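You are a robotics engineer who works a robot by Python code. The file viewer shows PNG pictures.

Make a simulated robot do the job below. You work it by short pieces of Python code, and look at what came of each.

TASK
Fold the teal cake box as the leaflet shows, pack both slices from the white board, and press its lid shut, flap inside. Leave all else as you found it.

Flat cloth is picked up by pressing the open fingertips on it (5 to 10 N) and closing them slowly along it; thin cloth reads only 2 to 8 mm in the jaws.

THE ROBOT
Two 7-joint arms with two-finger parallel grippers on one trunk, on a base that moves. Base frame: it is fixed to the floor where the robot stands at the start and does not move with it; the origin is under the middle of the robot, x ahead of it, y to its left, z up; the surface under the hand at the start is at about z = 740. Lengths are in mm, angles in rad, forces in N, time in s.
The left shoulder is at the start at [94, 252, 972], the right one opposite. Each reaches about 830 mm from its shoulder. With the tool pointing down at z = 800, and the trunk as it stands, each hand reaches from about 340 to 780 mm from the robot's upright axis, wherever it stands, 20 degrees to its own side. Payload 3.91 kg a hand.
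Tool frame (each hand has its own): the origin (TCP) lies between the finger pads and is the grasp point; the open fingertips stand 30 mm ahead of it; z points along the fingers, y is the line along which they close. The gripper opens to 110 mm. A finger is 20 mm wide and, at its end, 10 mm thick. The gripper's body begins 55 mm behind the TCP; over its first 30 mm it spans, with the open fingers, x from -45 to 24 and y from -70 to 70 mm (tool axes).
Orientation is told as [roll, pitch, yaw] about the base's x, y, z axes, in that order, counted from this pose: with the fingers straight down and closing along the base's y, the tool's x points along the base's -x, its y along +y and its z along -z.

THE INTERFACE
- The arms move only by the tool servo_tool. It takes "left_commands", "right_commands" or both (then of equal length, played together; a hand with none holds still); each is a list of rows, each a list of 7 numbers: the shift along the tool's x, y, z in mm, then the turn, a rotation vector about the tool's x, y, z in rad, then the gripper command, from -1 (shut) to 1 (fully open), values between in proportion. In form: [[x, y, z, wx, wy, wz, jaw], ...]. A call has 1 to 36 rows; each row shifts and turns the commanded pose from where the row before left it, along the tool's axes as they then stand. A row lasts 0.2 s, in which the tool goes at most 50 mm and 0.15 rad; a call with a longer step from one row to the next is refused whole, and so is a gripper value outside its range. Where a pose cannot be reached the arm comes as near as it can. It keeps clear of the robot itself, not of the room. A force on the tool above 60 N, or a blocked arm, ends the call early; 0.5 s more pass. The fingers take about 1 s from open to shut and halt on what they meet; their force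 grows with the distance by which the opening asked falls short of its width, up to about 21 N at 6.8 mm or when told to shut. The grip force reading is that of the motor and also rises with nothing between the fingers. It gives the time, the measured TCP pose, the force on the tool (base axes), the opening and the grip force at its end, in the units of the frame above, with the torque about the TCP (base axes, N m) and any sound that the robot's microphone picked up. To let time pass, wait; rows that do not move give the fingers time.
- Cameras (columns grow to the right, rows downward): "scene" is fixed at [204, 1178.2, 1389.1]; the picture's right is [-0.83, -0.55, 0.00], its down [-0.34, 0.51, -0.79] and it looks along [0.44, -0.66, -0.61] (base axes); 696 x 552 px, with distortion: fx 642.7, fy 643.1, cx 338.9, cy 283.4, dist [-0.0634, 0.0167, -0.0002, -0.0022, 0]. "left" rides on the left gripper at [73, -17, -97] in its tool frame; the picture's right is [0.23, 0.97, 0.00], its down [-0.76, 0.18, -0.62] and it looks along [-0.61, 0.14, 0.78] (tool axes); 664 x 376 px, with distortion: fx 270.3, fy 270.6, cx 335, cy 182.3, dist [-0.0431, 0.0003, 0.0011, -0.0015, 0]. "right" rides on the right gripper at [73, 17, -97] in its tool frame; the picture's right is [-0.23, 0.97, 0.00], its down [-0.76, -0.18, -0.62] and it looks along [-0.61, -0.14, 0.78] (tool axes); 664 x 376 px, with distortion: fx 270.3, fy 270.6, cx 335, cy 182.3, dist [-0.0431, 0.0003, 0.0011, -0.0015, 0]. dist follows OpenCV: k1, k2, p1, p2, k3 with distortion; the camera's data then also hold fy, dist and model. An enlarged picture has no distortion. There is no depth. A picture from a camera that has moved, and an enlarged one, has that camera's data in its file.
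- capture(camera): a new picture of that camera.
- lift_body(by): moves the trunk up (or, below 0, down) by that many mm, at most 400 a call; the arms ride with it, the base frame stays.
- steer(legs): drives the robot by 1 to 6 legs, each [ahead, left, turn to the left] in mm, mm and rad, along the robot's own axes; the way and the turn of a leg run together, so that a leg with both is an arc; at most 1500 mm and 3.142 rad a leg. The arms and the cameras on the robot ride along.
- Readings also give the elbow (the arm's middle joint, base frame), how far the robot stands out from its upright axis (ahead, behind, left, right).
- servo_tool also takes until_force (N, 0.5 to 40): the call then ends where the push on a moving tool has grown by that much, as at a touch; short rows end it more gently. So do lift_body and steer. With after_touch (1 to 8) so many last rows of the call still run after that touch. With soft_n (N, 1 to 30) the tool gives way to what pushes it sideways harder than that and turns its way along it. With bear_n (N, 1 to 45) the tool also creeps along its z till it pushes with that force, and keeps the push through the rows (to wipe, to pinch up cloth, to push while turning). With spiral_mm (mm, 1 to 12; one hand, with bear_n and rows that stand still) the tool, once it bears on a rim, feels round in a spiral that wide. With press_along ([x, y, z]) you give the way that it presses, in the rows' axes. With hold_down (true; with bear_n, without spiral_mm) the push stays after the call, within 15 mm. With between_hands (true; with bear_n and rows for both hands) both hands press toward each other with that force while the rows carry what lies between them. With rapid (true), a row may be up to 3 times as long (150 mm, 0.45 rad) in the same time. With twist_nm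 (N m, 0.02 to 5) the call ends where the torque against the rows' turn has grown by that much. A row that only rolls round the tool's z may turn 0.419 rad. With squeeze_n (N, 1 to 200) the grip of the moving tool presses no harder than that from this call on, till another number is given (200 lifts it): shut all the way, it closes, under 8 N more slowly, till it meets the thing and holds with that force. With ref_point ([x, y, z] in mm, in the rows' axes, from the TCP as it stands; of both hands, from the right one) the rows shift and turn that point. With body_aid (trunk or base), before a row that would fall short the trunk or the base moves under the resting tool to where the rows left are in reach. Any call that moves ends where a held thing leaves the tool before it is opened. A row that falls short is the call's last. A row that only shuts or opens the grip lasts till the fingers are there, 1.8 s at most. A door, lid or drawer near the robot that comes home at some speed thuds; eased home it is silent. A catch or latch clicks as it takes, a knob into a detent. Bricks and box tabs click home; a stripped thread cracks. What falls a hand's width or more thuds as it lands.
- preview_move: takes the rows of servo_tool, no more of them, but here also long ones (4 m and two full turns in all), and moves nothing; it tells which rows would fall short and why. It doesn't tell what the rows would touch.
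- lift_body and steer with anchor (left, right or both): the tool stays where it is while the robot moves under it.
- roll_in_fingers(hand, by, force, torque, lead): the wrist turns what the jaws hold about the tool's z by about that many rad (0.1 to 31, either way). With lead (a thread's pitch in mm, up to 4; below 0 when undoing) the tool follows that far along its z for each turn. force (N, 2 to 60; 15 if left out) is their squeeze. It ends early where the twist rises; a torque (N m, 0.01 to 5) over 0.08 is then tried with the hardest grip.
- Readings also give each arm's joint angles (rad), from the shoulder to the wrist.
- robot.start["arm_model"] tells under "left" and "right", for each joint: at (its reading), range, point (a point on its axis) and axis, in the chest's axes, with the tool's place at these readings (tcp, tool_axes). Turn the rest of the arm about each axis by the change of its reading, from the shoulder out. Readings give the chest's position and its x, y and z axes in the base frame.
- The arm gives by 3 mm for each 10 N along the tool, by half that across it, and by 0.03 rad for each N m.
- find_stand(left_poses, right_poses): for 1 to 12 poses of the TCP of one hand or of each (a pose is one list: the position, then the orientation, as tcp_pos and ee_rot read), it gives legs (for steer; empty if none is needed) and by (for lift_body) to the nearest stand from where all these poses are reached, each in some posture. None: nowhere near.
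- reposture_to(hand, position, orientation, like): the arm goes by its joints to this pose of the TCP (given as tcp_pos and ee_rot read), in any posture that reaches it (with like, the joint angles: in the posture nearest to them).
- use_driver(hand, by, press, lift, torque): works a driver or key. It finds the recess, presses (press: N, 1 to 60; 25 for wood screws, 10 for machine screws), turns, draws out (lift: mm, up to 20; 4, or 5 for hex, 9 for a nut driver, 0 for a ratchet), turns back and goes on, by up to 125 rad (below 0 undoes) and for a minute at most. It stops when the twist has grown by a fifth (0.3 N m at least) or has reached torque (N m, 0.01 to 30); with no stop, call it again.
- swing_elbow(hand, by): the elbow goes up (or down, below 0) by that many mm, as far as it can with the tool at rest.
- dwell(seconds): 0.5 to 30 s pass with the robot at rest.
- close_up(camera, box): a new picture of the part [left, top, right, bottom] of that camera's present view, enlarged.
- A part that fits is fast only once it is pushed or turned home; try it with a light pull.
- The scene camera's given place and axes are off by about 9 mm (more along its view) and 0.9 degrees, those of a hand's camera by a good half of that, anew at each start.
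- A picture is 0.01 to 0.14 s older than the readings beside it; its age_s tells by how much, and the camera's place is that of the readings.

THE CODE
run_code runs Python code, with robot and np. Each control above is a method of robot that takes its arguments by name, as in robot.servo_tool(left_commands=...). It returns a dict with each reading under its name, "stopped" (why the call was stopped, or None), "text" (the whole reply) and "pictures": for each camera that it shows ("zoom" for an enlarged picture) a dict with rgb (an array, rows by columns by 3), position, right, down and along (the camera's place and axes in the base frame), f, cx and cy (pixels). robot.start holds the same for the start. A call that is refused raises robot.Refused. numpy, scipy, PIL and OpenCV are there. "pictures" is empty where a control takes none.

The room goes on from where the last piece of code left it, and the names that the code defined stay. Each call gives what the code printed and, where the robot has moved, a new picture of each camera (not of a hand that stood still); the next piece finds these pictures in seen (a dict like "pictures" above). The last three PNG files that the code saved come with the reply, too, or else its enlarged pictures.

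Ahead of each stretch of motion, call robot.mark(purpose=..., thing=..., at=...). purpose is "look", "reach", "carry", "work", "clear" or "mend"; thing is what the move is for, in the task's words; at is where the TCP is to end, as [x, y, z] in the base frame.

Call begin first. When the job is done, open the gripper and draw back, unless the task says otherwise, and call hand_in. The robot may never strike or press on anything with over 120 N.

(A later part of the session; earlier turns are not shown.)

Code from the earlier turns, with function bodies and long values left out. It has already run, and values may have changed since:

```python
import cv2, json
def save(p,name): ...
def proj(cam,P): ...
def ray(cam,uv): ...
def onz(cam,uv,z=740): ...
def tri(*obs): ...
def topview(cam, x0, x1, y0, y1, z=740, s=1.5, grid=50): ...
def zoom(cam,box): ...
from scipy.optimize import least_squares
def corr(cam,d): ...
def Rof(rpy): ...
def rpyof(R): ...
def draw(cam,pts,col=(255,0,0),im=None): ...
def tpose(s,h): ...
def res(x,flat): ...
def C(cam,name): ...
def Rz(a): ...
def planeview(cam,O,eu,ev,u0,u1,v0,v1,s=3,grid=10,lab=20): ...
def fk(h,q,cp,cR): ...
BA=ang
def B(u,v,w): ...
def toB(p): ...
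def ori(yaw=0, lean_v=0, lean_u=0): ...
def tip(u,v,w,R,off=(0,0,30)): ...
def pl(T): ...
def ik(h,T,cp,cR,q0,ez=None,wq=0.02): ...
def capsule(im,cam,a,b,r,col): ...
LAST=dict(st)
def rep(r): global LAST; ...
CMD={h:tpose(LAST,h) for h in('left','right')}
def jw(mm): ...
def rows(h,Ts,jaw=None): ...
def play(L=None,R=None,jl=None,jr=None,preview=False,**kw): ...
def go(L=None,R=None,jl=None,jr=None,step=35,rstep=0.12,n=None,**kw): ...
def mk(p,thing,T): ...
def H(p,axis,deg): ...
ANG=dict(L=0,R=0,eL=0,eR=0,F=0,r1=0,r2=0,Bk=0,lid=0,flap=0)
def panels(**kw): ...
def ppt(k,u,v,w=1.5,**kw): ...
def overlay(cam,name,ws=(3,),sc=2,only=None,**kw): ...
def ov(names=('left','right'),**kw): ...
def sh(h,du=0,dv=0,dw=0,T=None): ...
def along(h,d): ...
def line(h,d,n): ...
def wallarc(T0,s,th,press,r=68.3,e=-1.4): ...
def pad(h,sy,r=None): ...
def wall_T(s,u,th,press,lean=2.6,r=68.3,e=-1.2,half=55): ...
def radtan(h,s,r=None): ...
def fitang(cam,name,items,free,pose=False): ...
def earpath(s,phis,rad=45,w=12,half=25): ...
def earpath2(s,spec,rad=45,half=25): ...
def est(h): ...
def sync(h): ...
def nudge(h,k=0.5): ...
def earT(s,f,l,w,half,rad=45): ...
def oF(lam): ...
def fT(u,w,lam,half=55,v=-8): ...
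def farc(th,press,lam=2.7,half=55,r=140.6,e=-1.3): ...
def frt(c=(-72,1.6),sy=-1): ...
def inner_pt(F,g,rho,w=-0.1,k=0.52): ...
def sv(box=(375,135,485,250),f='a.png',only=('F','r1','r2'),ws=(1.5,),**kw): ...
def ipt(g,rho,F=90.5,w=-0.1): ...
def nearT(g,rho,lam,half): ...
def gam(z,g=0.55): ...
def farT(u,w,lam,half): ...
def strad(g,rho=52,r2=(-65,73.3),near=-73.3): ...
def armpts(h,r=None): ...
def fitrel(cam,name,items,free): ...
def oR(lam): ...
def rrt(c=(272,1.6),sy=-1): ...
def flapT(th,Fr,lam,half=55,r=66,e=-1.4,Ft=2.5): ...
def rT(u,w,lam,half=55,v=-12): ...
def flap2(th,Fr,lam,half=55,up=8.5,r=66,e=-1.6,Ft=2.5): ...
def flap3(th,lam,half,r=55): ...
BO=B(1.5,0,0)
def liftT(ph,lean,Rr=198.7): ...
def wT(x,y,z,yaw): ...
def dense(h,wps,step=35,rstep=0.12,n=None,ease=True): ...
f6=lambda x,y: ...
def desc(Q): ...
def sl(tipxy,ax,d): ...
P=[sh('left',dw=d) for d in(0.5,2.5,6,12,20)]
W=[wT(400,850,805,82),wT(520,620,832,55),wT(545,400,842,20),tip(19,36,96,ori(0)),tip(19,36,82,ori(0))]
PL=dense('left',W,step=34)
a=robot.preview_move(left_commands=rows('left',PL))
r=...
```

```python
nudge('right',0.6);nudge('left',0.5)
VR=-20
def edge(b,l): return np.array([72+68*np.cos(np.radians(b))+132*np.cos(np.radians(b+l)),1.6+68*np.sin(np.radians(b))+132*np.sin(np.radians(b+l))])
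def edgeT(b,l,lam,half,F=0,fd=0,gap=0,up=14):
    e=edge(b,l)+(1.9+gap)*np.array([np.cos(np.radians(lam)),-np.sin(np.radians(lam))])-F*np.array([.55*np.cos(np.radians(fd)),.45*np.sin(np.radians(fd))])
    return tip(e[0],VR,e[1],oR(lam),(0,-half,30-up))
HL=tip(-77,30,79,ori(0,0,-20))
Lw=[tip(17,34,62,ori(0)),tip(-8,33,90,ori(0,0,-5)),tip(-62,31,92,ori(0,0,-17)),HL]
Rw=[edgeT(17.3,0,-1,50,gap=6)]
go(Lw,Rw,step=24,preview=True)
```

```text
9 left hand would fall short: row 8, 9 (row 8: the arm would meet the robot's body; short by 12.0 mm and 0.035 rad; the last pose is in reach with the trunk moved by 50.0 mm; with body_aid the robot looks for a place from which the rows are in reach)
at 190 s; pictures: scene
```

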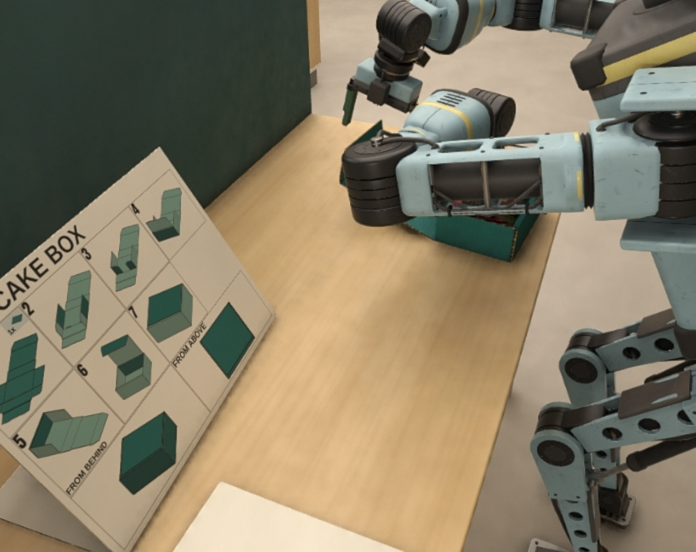

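```python
print(BO,BA,ANG)
r=robot.capture(camera='scene')
from PIL import Image
Image.fromarray(r['pictures']['scene']['rgb']).save('s.png')
r=robot.capture(camera='left');Image.fromarray(r['pictures']['left']['rgb']).save('l.png')
r=robot.capture(camera='right');Image.fromarray(r['pictures']['right']['rgb']).save('r.png')
```

```text
[533.31 195.68 740.  ] 0.07495045469780028 {'L': 89.5, 'R': 89.5, 'eL': 90, 'eR': 90, 'F': 90, 'r1': 90, 'r2': 90, 'Bk': 17.3, 'lid': 0, 'flap': 75}
at 190 s; pictures: s.png, l.png, r.png
```

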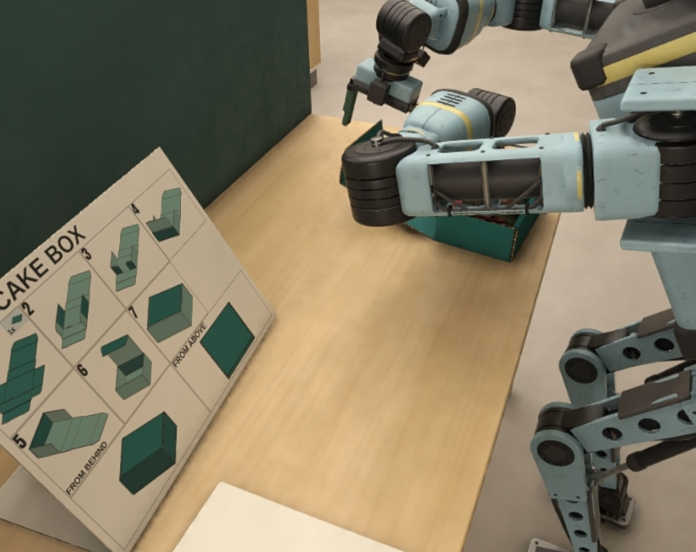

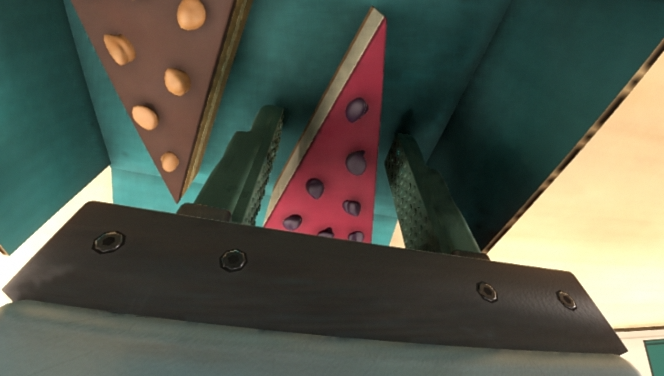

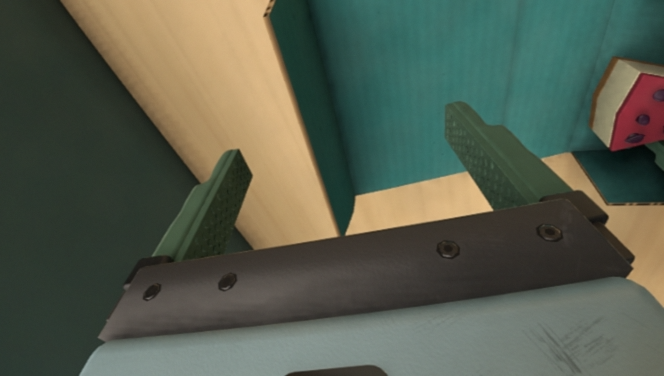

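```python
z=zoom('scene',(20,260,280,510));Image.fromarray(z['rgb']).save('a.png')
for lean,v,lv in [(-12,30,0),(-15,50,0),(-20,55,0),(-20,45,10),(-10,45,0)]:
    HL=tip(-77,v,79,ori(0,lv,lean))
    Lw=[tip(17,34,62,ori(0)),tip(-8,36,90,ori(0,lv/3,-5)),tip(-62,v,92,ori(0,lv,lean*.85)),HL]
    print(lean,v,lv);go(L=Lw,jl=jw(56),preview=True)
print(armpts('left').round());print(armpts('right').round())
print(LAST['text'])
```

```text
-12 30 0
6 every row is in reach
-15 50 0
7 left hand would fall short: row 7 (row 7: the arm would meet the robot's body; short by 10.0 mm and 0.017 rad; the last pose is in reach with the trunk moved by 50.0 mm; with body_aid the robot looks for a place from which the rows are in reach)
-20 55 0
7 left hand would fall short: row 6, 7 (row 6: the arm would meet the robot's body; short by 9.0 mm and 0.035 rad; the last pose is in reach with the trunk moved by 50.0 mm; with body_aid the robot looks for a place from which the rows are in reach)
-20 45 10
7 left hand would fall short: row 6, 7 (row 6: joint 4 at its end (1 is at the shoulder); short by 16.0 mm and 0.052 rad; the last pose is in reach with the trunk moved by 100.0 mm; with body_aid the robot looks for a place from which the rows are in reach)
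-10 45 0
6 every row is in reach
[[-266.  212.  325.]
 [-267.  282.  325.]
 [-173.  308.  303.]
 [  53.  341.  248.]
 [  61.  239.  236.]
 [  18.   35.  229.]
 [  18.   35.  174.]
 [  18.   34.   39.]]
[[-262. -152.  325.]
 [-261. -222.  325.]
 [-166. -251.  324.]
 [  66. -291.  324.]
 [ 125. -207.  327.]
 [ 191.   -9.  335.]
 [ 204.   -9.  281.]
 [ 236.   -9.  150.]]
clock: 190.3
left_tcp_pos: [549.0, 230.9, 779.2]
left_ee_rot: [-0.003, 0.005, 0.078]
left_force: [0.1, 0.7, -0.2]
left_mean force: [-0.01, 0.09, 0.48]
left_wrist_torque: [-0.03, 0.0, 0.0]
left_gripper_width: 55.8
left_finger_force: 0.0
left_joint angles: [1.901, 0.257, -1.665, 2.03, 1.307, -1.531, 1.778]
left_elbow: [559.7, 539.8, 989.0]
right_tcp_pos: [769.7, 205.0, 889.5]
right_ee_rot: [-0.244, -0.001, 1.644]
right_force: [-0.6, -0.6, 0.0]
right_mean force: [-0.41, 0.35, -0.14]
right_wrist_torque: [0.0, -0.01, 0.02]
right_gripper_width: 110.0
right_finger_force: 0.0
right_joint angles: [2.121, 0.309, -1.531, 1.55, 1.33, -1.531, -0.316]
right_elbow: [623.0, -86.7, 1061.3]
left joints allow a turn about the tool's z of: [4.712, -1.396]
trunk travel left (down, up): [-328.0, 186.0]
robot x, y, heading: [191.2, 197.1, 0.081]
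stands out: [647.0, 311.0, 368.0, 387.0]
chest position: [250.9, 204.4, 1076.0]
chest axes: [[0.8444, 0.0723, -0.5308], [-0.0853, 0.9964, 0.0], [0.5289, 0.0453, 0.8475]]
at 190 s; pictures: scene, a.png
```

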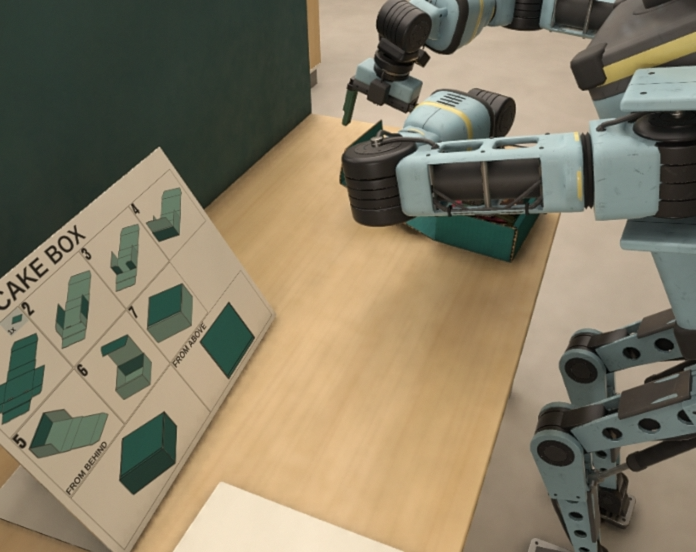

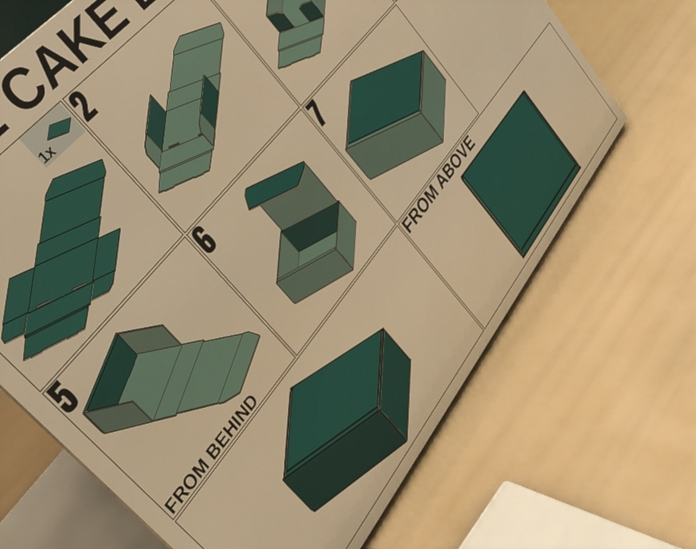

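```python
VR=-8
def lidP(b,l,rho=118,out=1.6):
    a=np.radians(b+l);H=np.array([72+68*np.cos(np.radians(b)),1.6+68*np.sin(np.radians(b))])
    return H+rho*np.array([np.cos(a),np.sin(a)])+out*np.array([np.sin(a),-np.cos(a)])
def lidT(b,l,lam,half,rho=118,out=1.6):
    p=lidP(b,l,rho,out);return tip(p[0],VR,p[1],oR(lam),(0,-half,30))
def ftip(b,l,f=75): a=np.radians(b+l+f);return edge(b,l)+66*np.array([np.cos(a),np.sin(a)])
HL=tip(-77,28,79,ori(0,0,-12))
Lw=[tip(17,34,62,ori(0)),tip(-8,33,90,ori(0,0,-4)),tip(-62,29,92,ori(0,0,-10)),HL]
R0w=[edgeT(17.3,0,-1,48,gap=6)]
path=[edgeT(25,10,-10,46),edgeT(35,21,-18,44),edgeT(40,40,-17,42),edgeT(45,60,-15,42),lidT(50,80,10,35),lidT(57,96,28,15),lidT(66,94,33,0)]
Ld=dense('left',Lw);Rd=dense('right',R0w,n=len(Ld))
play(Ld,Rd+path,jw(56),jw(90),preview=True)
for T in path: print(toB(T[0]+T[1][:,2]*30).round(), toB(T[0]-T[1][:,2]*190).round())
```

```text
13 every row is in reach
[201.  -8.  85.] [163.  -8. 301.]
[166.  -8. 124.] [ 98.  -8. 333.]
[113.  -8. 150.] [ 48.  -8. 361.]
[ 51.  -8. 153.] [ -6.  -8. 366.]
[  7.  -8. 151.] [ 45.  -8. 368.]
[ -9.  -8. 121.] [ 95.  -8. 315.]
[-11.  -8. 106.] [109.  -8. 290.]
at 190 s; pictures: scene
```

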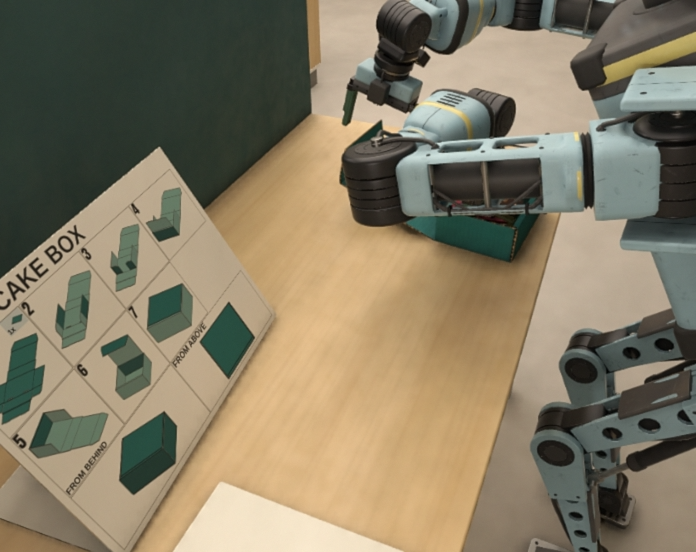

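```python
mk('reach','teal cake box: front rim and lid',HL)
r=play(Ld,Rd,jw(56),jw(96))
ov(('left','right'),only=('F','r1','r2','L','R','Bk','lid','flap'))
sv((320,90,570,290),'c.png',only=('F','r1','L','R','Bk','lid','flap'))
```

```text
t 192.0 stopped: None
L tip [-76.85  28.86  78.15] rpy [ -0.1 -12.   -0.3] F [ 0.52 -1.14 -0.4 ] T [-0.05  0.02 -0.02] w 55.8 0.0
R tip [221.99  -6.5   46.01] rpy [-1.3  0.1 89.9] F [-0.31 -0.08 -0.1 ] T [0.   0.   0.02] w 96.0 0.1
  >> left joints allow a turn about the tool's z of: [5.411, -0.698] | right joints allow a turn about the tool's z of: [3.491, -2.443]
    left meas-cmd [ 0.16  0.93 -0.84]
    right meas-cmd [-1.25  1.53 -0.37]
at 192 s; pictures: scene, right, left, a.png, b.png, c.png
```

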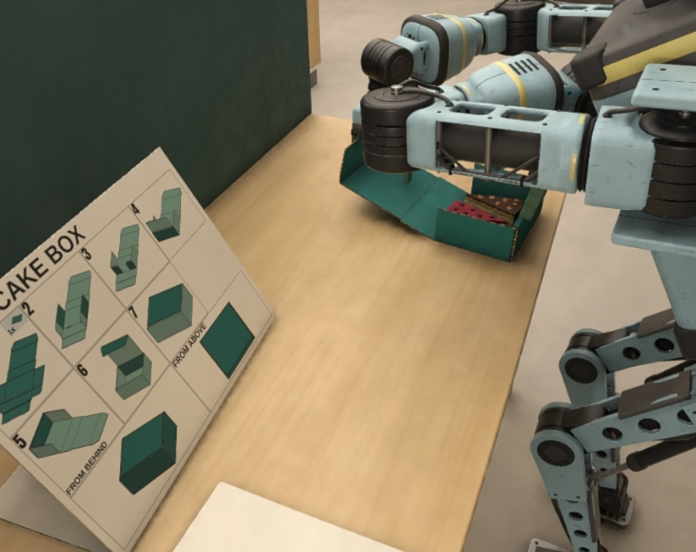

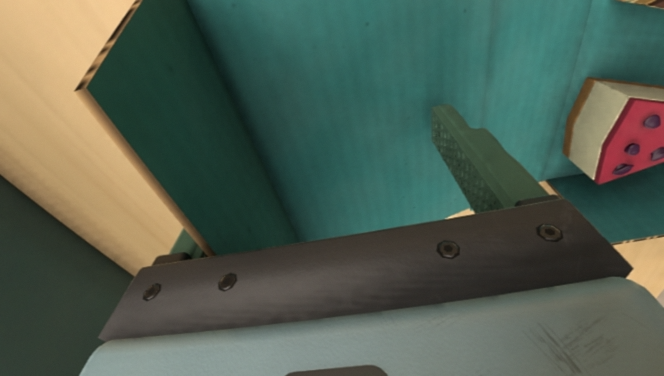

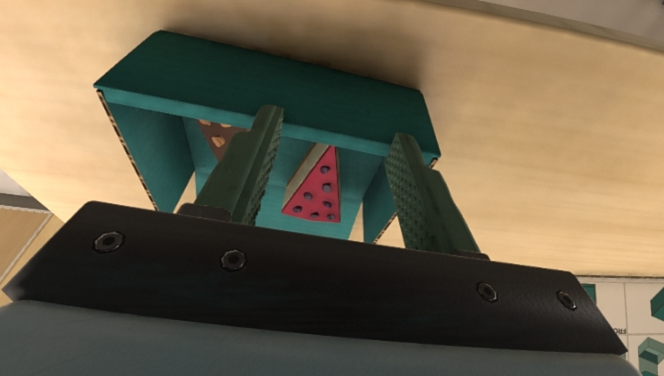

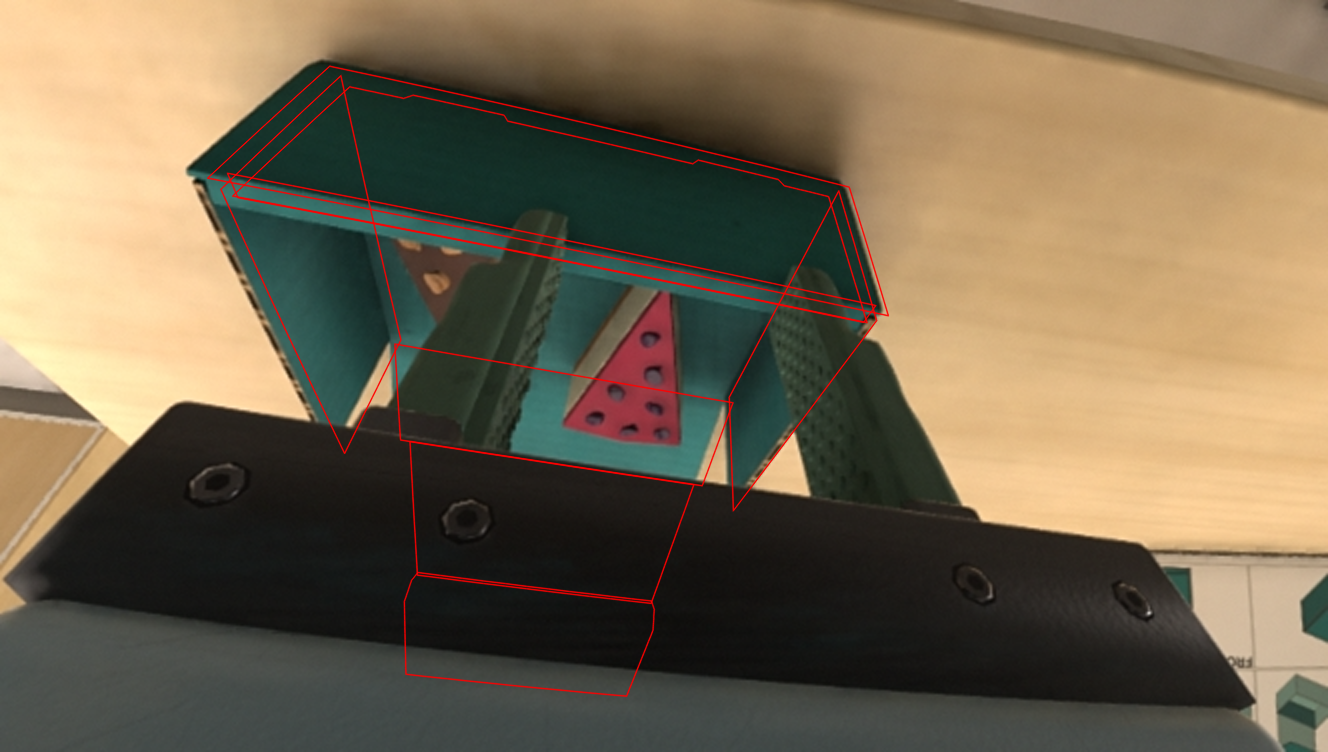

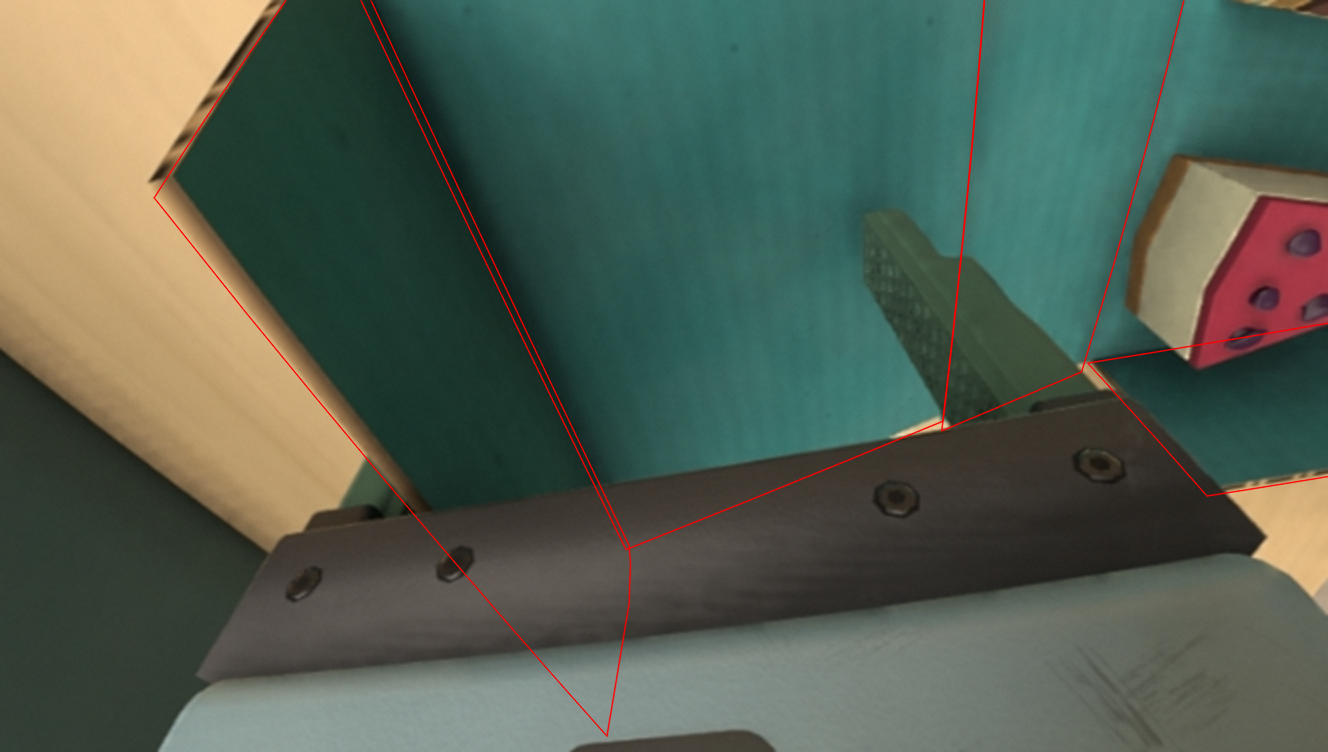

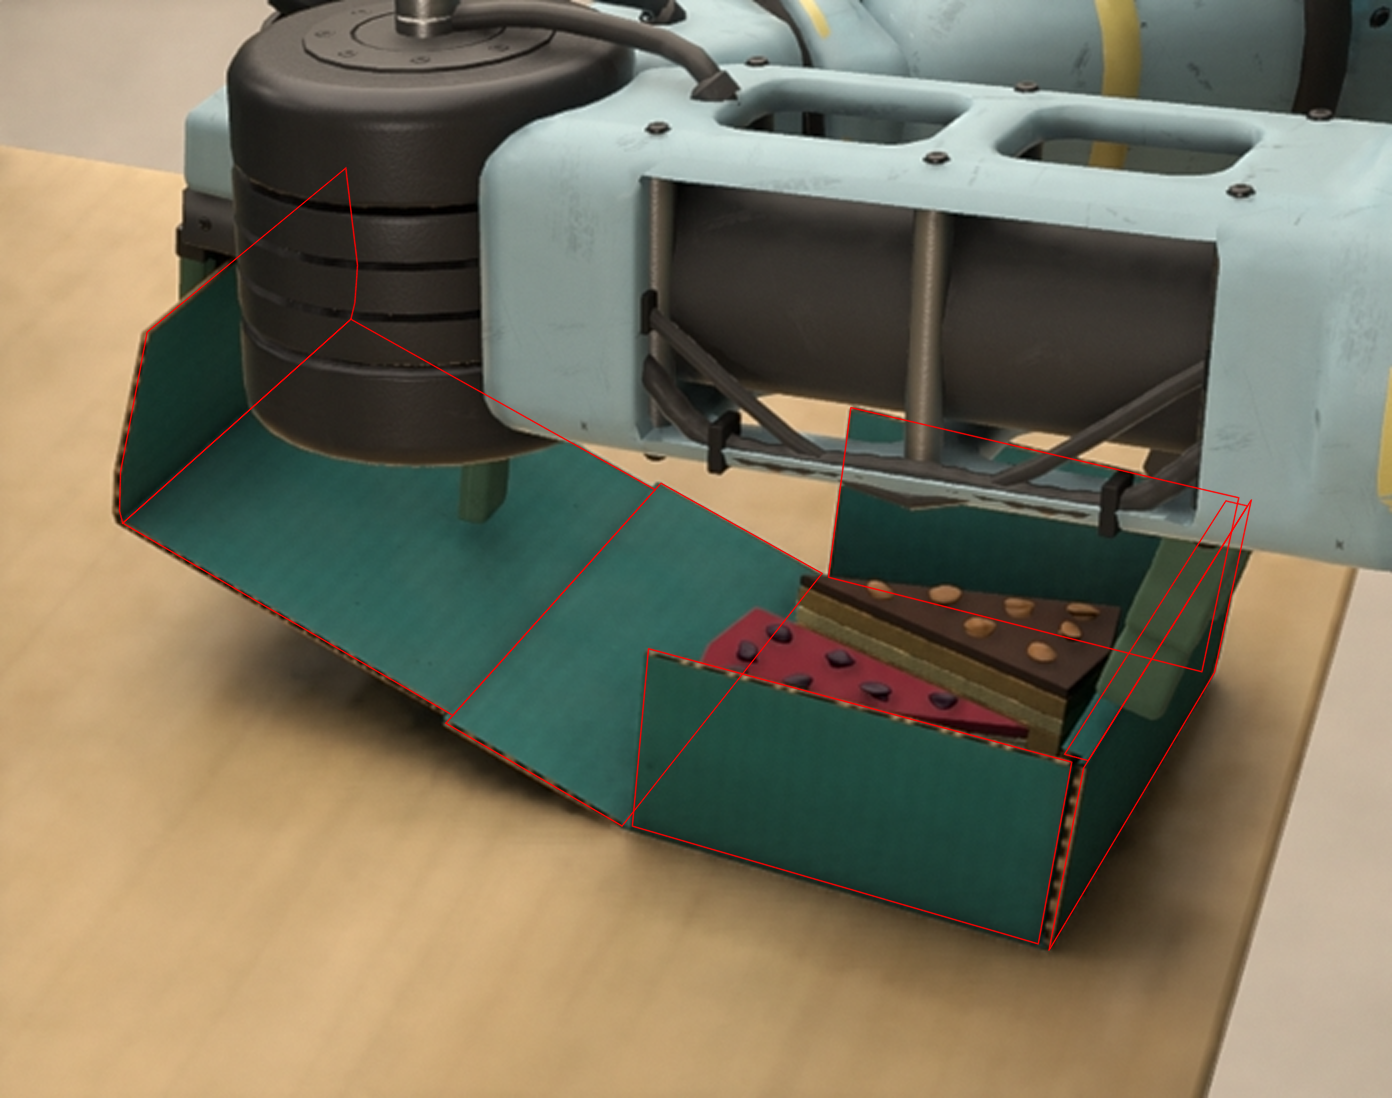

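```python
for k,(M,pts) in panels().items(): print(k,np.array(pts).round(1).tolist())
z=zoom('left',(80,40,460,255));c=C(z,'left')
im=cv2.resize(np.ascontiguousarray(gam(z['rgb']) if False else z['rgb']),None,fx=2,fy=2,interpolation=cv2.INTER_CUBIC)
im=(255*(im/255.)**.7).astype(np.uint8)
for u in(-73.6,-63):
    seg=np.array([B(u,v,71.2) for v in np.linspace(-92,92,12)])
    cv2.polylines(im,[np.round(((proj(c,seg)+.5)*2-.5)*8).astype(np.int32)],False,(255,0,0),1,cv2.LINE_AA,3)
save(im,'a.png')
```

```text
floor [[-72, 91], [72, 91], [72, -91], [-72, -91]]
L [[-68.0, 91.0], [69.0, 91.0], [69.0, 159.3], [-68.0, 159.3]]
eL [[-68.0, 95.0], [-68.0, 157.4], [-108.5, 157.4], [-128.0, 147.3], [-128.0, 95.0]]
slotL [[-62.0, 32.0], [-62.0, 69.0], [-66.7, 69.0], [-66.7, 32.0]]
R [[-68.0, -91.0], [69.0, -91.0], [69.0, -159.3], [-68.0, -159.3]]
eR [[-68.0, -95.0], [-68.0, -157.4], [-108.5, -157.4], [-128.0, -147.3], [-128.0, -95.0]]
slotR [[-62.0, -32.0], [-62.0, -69.0], [-66.7, -69.0], [-66.7, -32.0]]
F [[-72.0, 92.6], [-140.0, 92.6], [-140.0, -92.6], [-72.0, -92.6]]
r1 [[-140.0, 88.0], [-147.3, 88.0], [-147.3, -88.0], [-140.0, -88.0]]
r2 [[-147.3, 88.0], [-212.6, 85.8], [-212.6, 68.0], [-216.0, 66.0], [-216.0, 35.0], [-212.6, 33.0], [-212.6, -33.0], [-216.0, -35.0], [-216.0, -66.0], [-212.6, -68.0], [-212.6, -85.8], [-147.3, -88.0]]
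Bk [[72.0, 92.5], [140.0, 92.5], [140.0, -92.5], [72.0, -92.5]]
lid [[140, 87], [272, 87], [272, -87], [140, -87]]
flap [[272.0, 87.0], [278.0, 89.5], [293.0, 89.5], [338.0, 73.5], [338.0, -73.5], [293.0, -89.5], [278.0, -89.5], [272.0, -87.0]]
at 192 s; pictures: a.png
```

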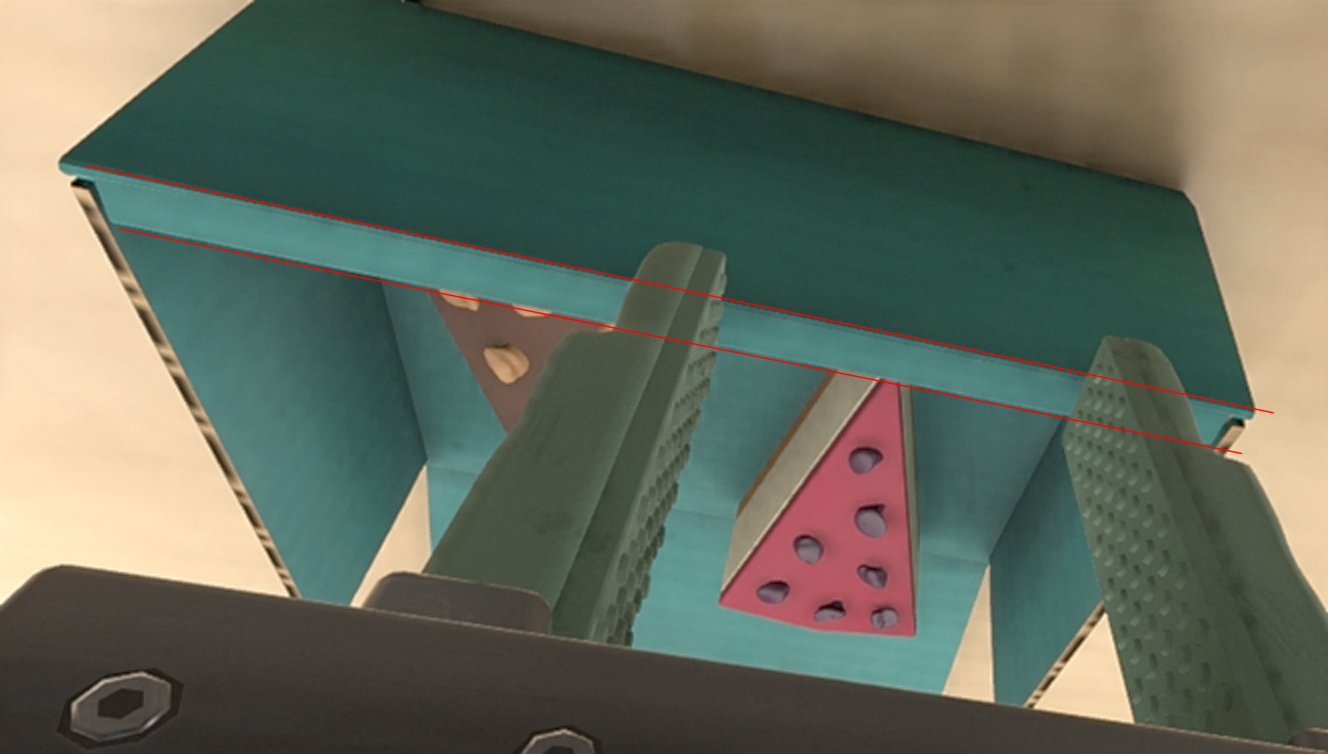

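```python
T=sh('left',0.8,0,-6)
mk('work','hold the cake box by its front rim',T)
r=play([T,T,T],None,jw(56),None,bear_n=18,hold_down=True,press_along=along('left',(0,0,-1)))
print(Rz(BA).T@r['left_mean force'] if 'left_mean force' in r else '')
sv((320,90,570,290),'c.png',only=('F','r1','L','R','Bk','lid','flap'))
```

```text
t 192.9 stopped: None
L tip [-75.86  29.12  69.31] rpy [ -0.1 -12.5  -0.2] F [-0.63  2.35 20.7 ] T [ 0.12 -0.2   0.04] w 55.8 0.0
R tip [221.86  -5.96  46.01] rpy [-1.3  0.  89.8] F [ 0.01  0.2  -0.3 ] T [-0.   -0.02  0.02] w 96.0 0.0
  >> left joints allow a turn about the tool's z of: [5.411, -0.698]
    left meas-cmd [ 0.08  1.17 -3.74]
[-0.32  2.1  20.88]
at 193 s; pictures: scene, left, c.png
```

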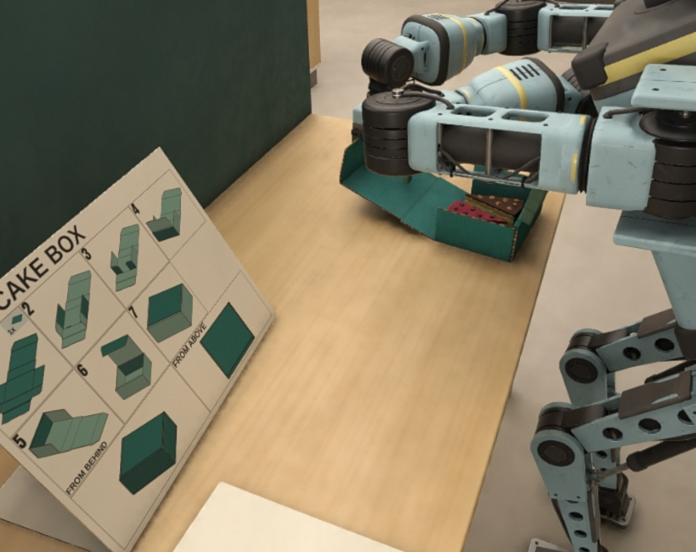

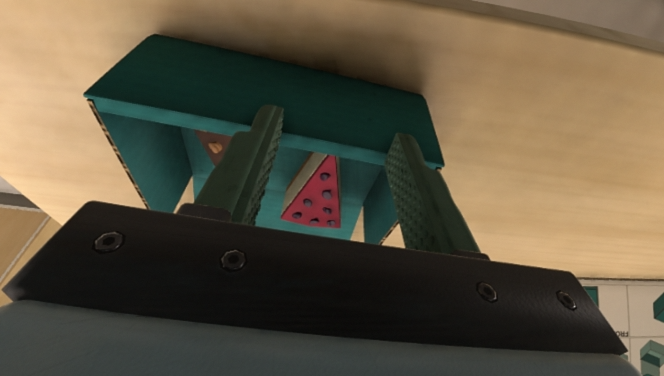

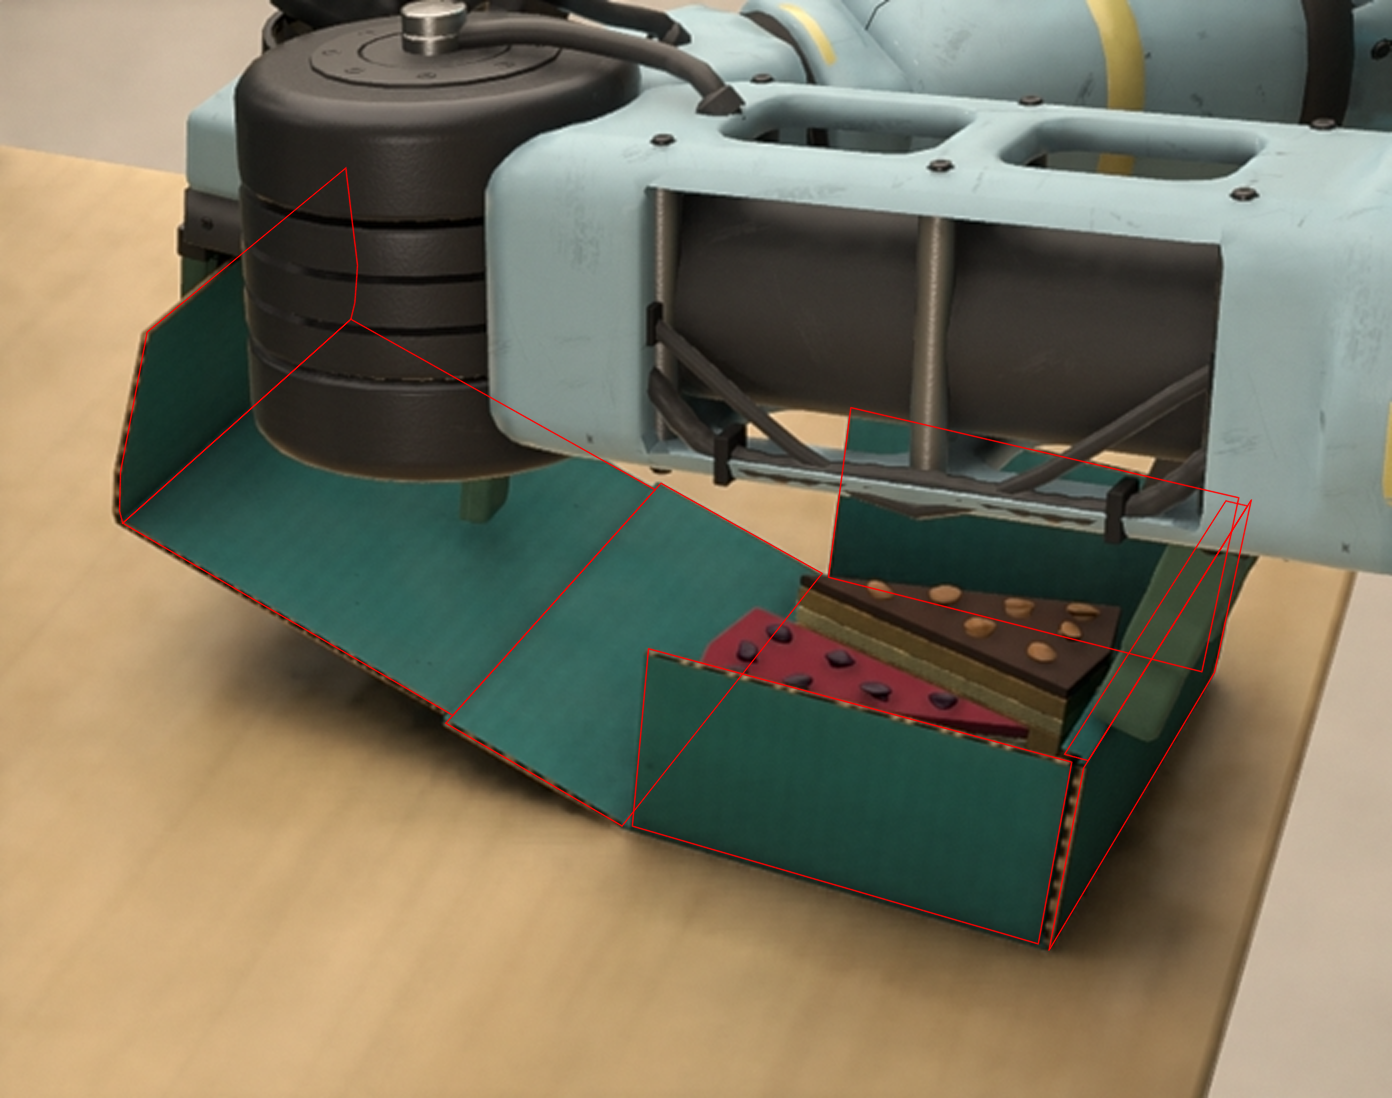

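```python
K=[(17.3,0,-1,48,0,17),(17.3,0,-1,48,5,17),(18.5,1.3,-2,48,6.5,18),(20.5,3.7,-4.5,48,8,21),(23,7,-7.5,48,9.5,25),(26,10.5,-11,48,10.5,30),(29,14,-14,48,11,35),(32,17.5,-17,48,10.5,39),(34.5,22,-19.5,48,9,43),(36.5,27.5,-20,48,6,43),(38.3,33.5,-20,48,3.5,42),(39.6,38,-19.5,48,2.3,41),(40,40,-19,48,2,40)]
Rs=[edgeT(*k) for k in K]
mk('work','fold the lid of the cake box up',Rs[-1])
r=play(None,Rs,None,jw(96))
ANG.update(Bk=40,lid=40)
ov(('right',),only=('L','R','Bk','lid','flap'))
sv((320,60,570,290),'c.png',only=('F','r1','L','R','Bk','lid','flap'))
```

```text
t 195.9 stopped: None
L tip [-76.02  29.16  69.4 ] rpy [  0.1 -12.4  -0.4] F [-0.7   2.66 16.2 ] T [ 0.09 -0.2  -0.1 ] w 55.8 0.0
R tip [107.87 -10.05 147.44] rpy [-19.6  -0.1  90.1] F [1.13 0.32 2.7 ] T [ 0.02 -0.13  0.  ] w 96.4 0.7
  >> right joints allow a turn about the tool's z of: [2.967, -3.142]
    right meas-cmd [ 0.44 -2.13  0.85]
at 196 s; pictures: scene, right, a.png, c.png
```

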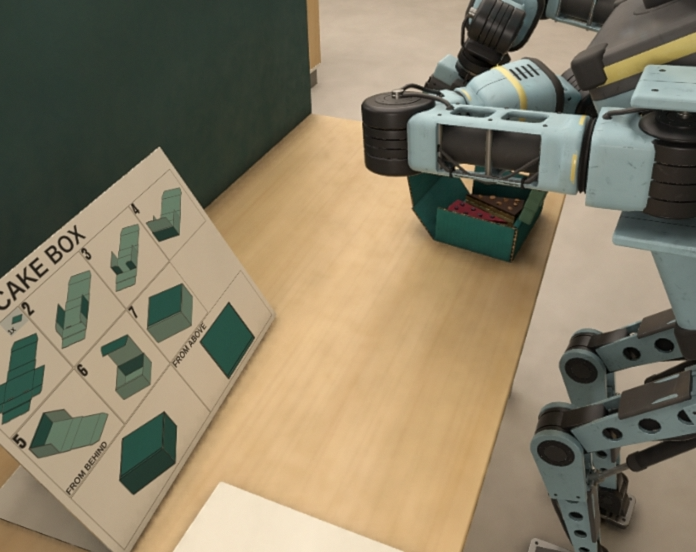

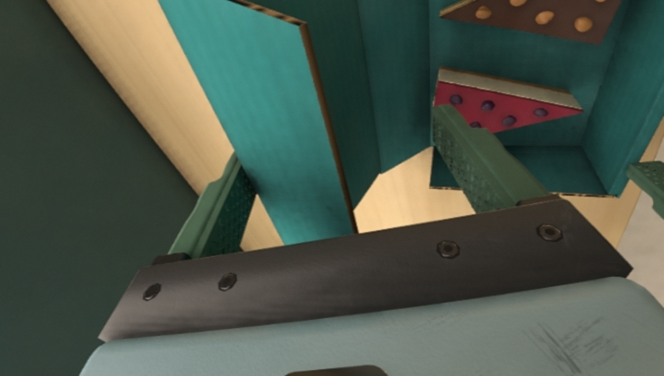

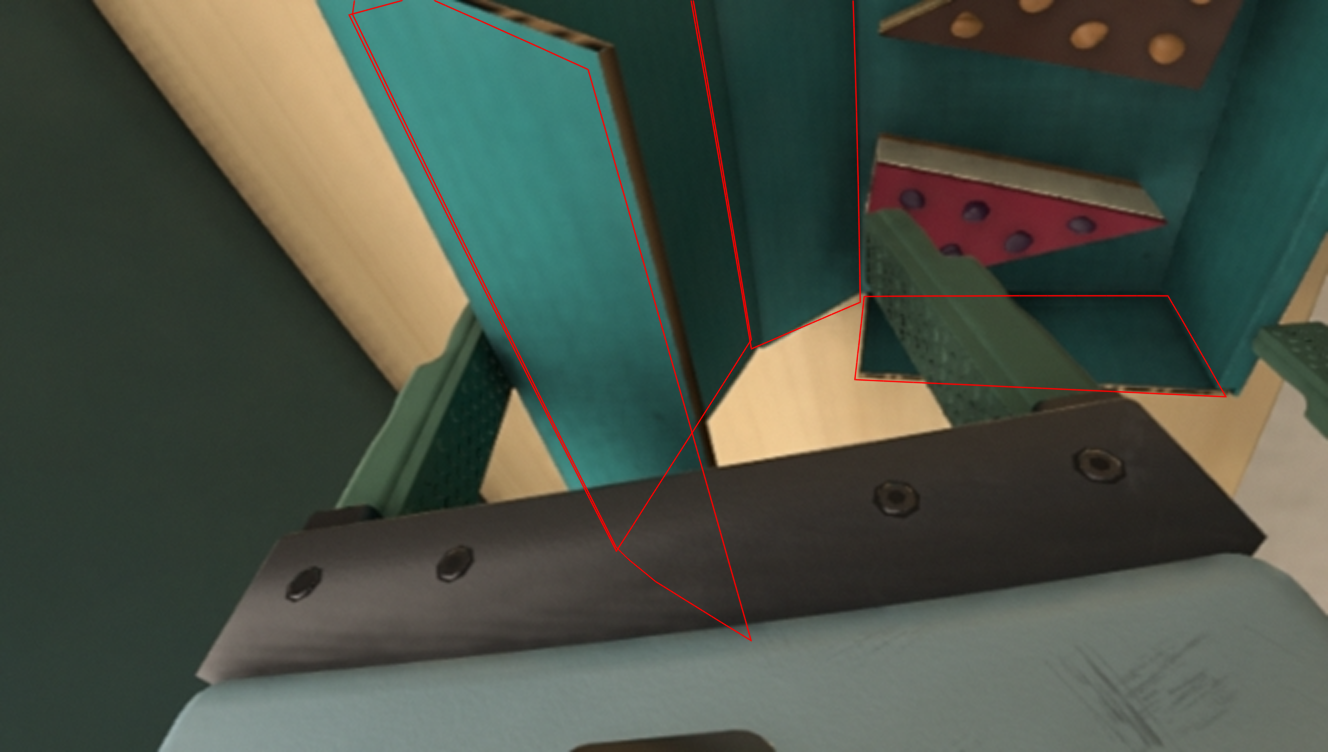

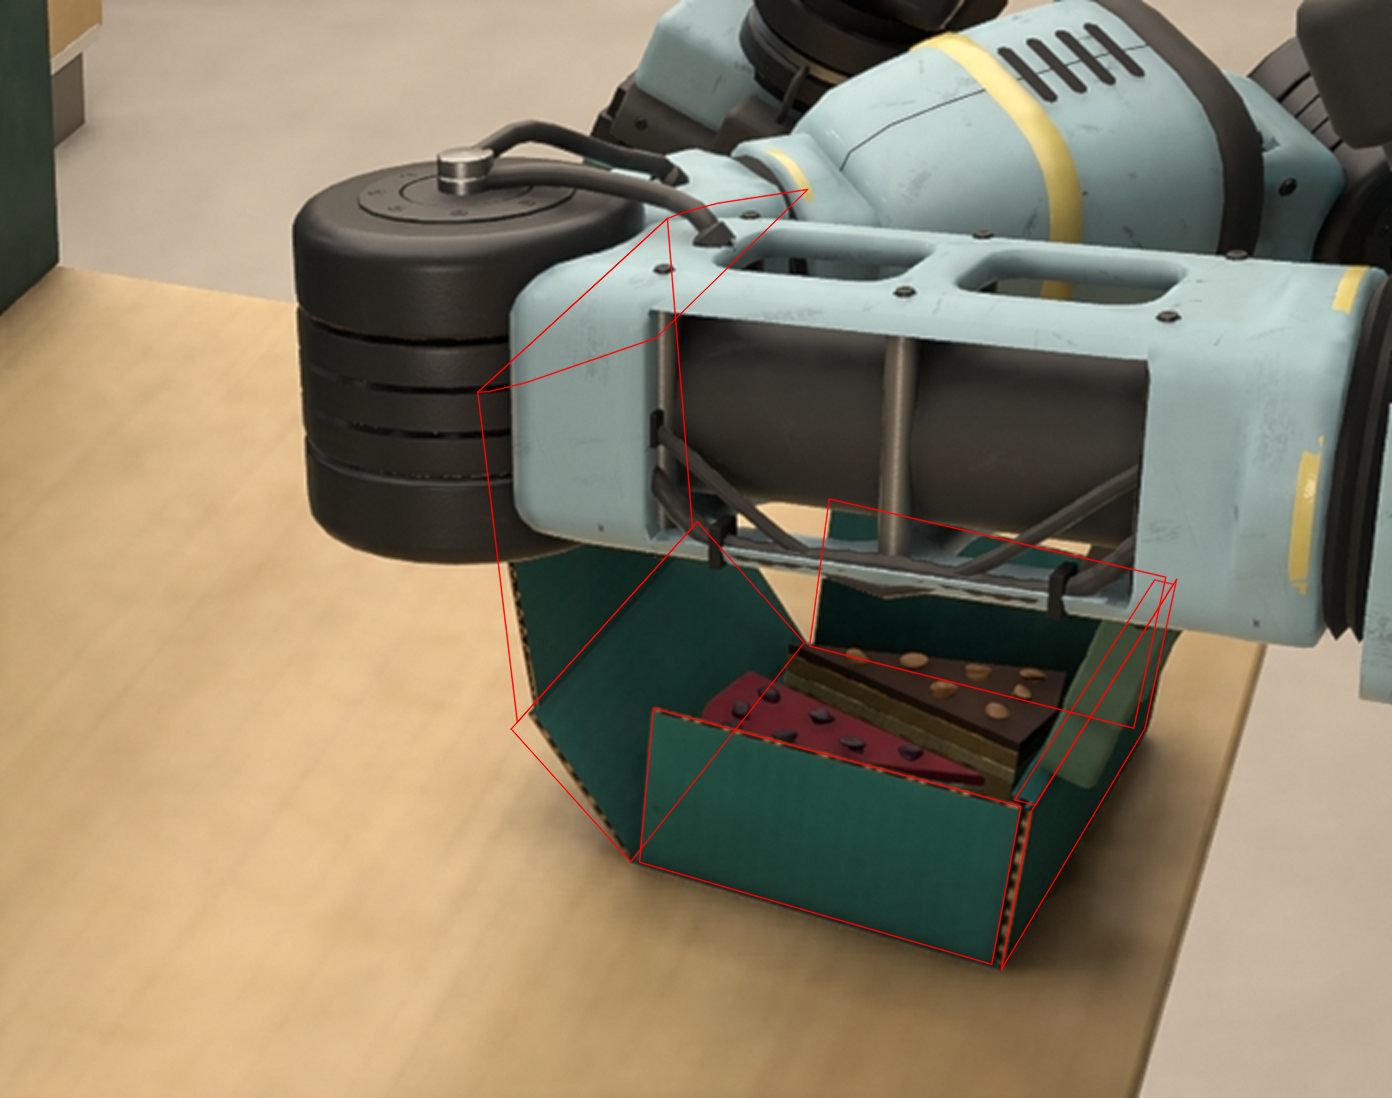

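```python
zs=zoom('scene',(320,60,570,290));cr=robot.capture(camera='right')['pictures']['right']
cs=C(zs,'scene');c2=C(cr,'right')
def dl(c,P,Q,uv):
    t=np.linspace(0,1,200);pp=proj(c,B(*P)+np.outer(t,B(*Q)-B(*P)));i=min(np.argmin(np.linalg.norm(pp-uv,axis=1)),198)
    d=pp[i+1]-pp[i];d/=np.linalg.norm(d);e=uv-pp[i];return d[0]*e[1]-d[1]*e[0]
h2=lambda x,y:(np.array([x,y])+.5)/2-.5
def f(x):
    kw=dict(Bk=x[0],lid=x[1],flap=x[2]);o=[]
    o+=list(proj(cs,B(*ppt('Bk',140,92.5,**kw)))[0]-h2(531,713))
    o+=[dl(cs,ppt('lid',140,87,**kw),ppt('lid',272,87,**kw),h2(513,568))]
    o+=[.5*dl(c2,ppt('flap',338,-73.5,**kw),ppt('flap',338,73.5,**kw),h2(*p)) for p in[(608,47),(712,465)]]
    o+=[.5*dl(c2,ppt('lid',273,-87,0,**kw),ppt('lid',273,87,0,**kw),h2(*p)) for p in[(320,2),(567,488)]]
    o+=[.5*dl(c2,ppt('lid',140,87,**kw),ppt('lid',272,87,**kw),h2(707,421))]
    return np.array(o)
o=least_squares(f,[47,31,75]);print(o.x,o.fun.round(1))
b,l,fl=o.x;E=edge(b,l);p=pad('right',-1);print(E,p)
pR,RR=CMD['right'];print('edge in tool (cmd)',RR.T@(B(E[0],VR,E[1])-pR));pR,RR=tpose(LAST,'right');print('edge in tool (meas)',RR.T@(B(E[0],VR,E[1])-pR))
ANG.update(Bk=b,lid=l,flap=fl)
save(overlay(cr,'right',ws=(0,),only=('L','R','Bk','lid','flap')),'a.png')
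```

```text
[48.59 30.26 79.45] [-1.   1.8 -1.4 -0.5  0.8 -1.4  0.2  0.9]
[142.51 182.11] [153.28  -9.98 163.6 ]
edge in tool (cmd) [ -0.   -45.04   7.83]
edge in tool (meas) [ -2.04 -44.26   8.96]
at 196 s; pictures: a.png
```

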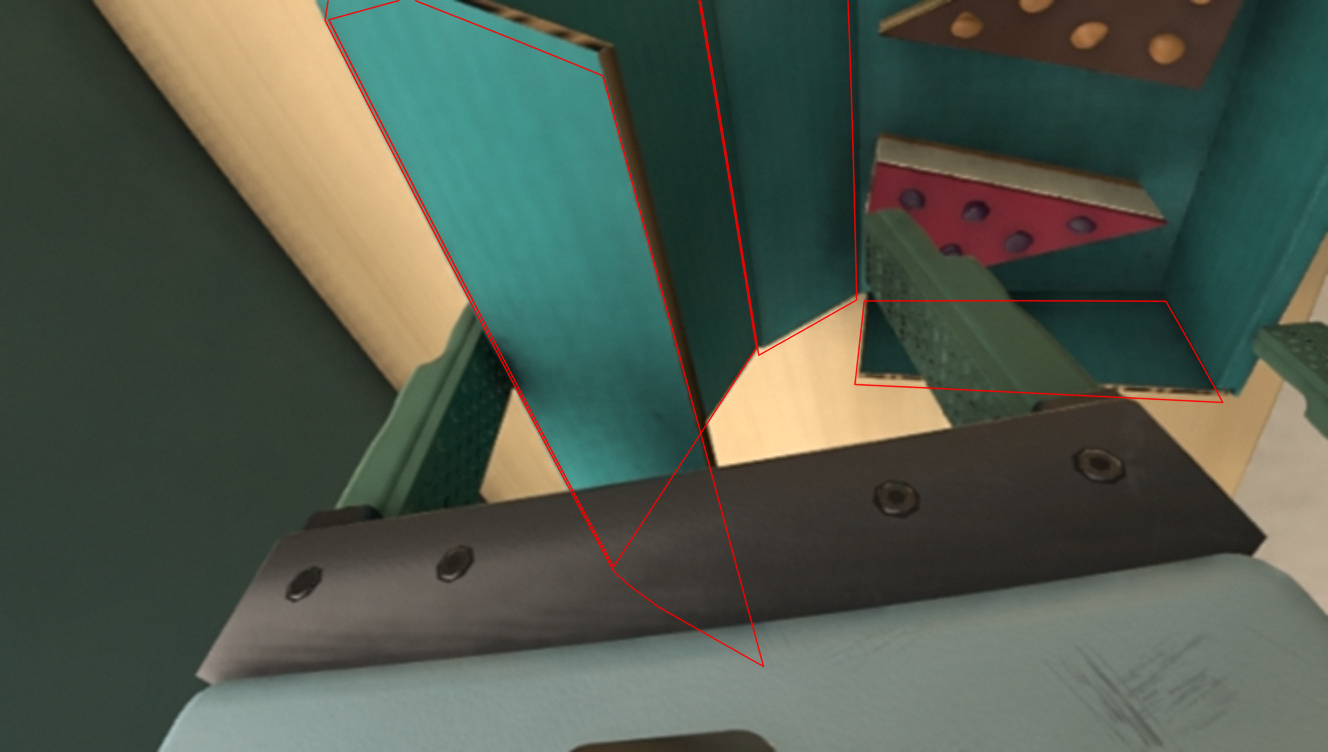

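```python
pR,RR=tpose(LAST,'right')
for uv in[(100,338),(140,268),(570,198),(633,268)]:
    d=RR.T@ray(c2,uv);p0=RR.T@(c2['position']-pR)
    print(uv,'x=24',(p0+d*(24-p0[0])/d[0]).round(1),'z=-55',(p0+d*(-55-p0[2])/d[2]).round(1))
for b_,l_,lam in[(50,62,-22),(50,66,-26),(52,70,-30),(55,75,-34)]:
    print(b_,l_,lam,end=' ');play(None,[edgeT(50,45,-25,42,up=21.5,gap=1),edgeT(b_,l_,lam,38,up=21.5,gap=1)],None,jw(76),preview=True)
Fs=[];Ts_=[]
for i in range(12):
    r=robot.capture(camera='left');Fs.append(r.get('right_force',[np.nan]*3))
print(Rz(BA).T@np.mean(Fs,0),np.std(Fs,0), list(r.keys()))
```

```text
(100, 338) x=24 [ 24.  -49.7 -75.4] z=-55 [ -17.2 -103.6  -55. ]
(140, 268) x=24 [ 24.  -50.5 -57.4] z=-55 [ 21.2 -54.2 -55. ]
(570, 198) x=24 [ 24.   55.3 -57.1] z=-55 [ 21.6  57.4 -55. ]
(633, 268) x=24 [ 24.   54.5 -74.9] z=-55 [-15.4  88.3 -55. ]
50 62 -22 2 every row is in reach
50 66 -26 2 every row is in reach
52 70 -30 2 right hand would fall short: row 2 (row 2: the arm would meet the other arm; short by 12.0 mm and 0.017 rad; no clear posture reaches the last pose from here; it does with the base -71.0 mm ahead and 71.0 to the left; it does with the tool turned by [-0.017, 0.262, 0.0] rad about the base axes; with body_aid the robot looks for a place from which the rows are in reach)
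55 75 -34 2 right hand would fall short: row 2 (row 2: the arm would meet the other arm; short by 35.0 mm and 0.07 rad; no clear posture reaches the last pose from here; it does with the base -71.0 mm ahead and 71.0 to the left; it does with the tool turned by [-0.035, 0.524, 0.0] rad about the base axes; with body_aid the robot looks for a place from which the rows are in reach)
[nan nan nan] [nan nan nan] ['stopped', 'text', 'taken', 'pictures']
at 196 s; pictures: scene
```

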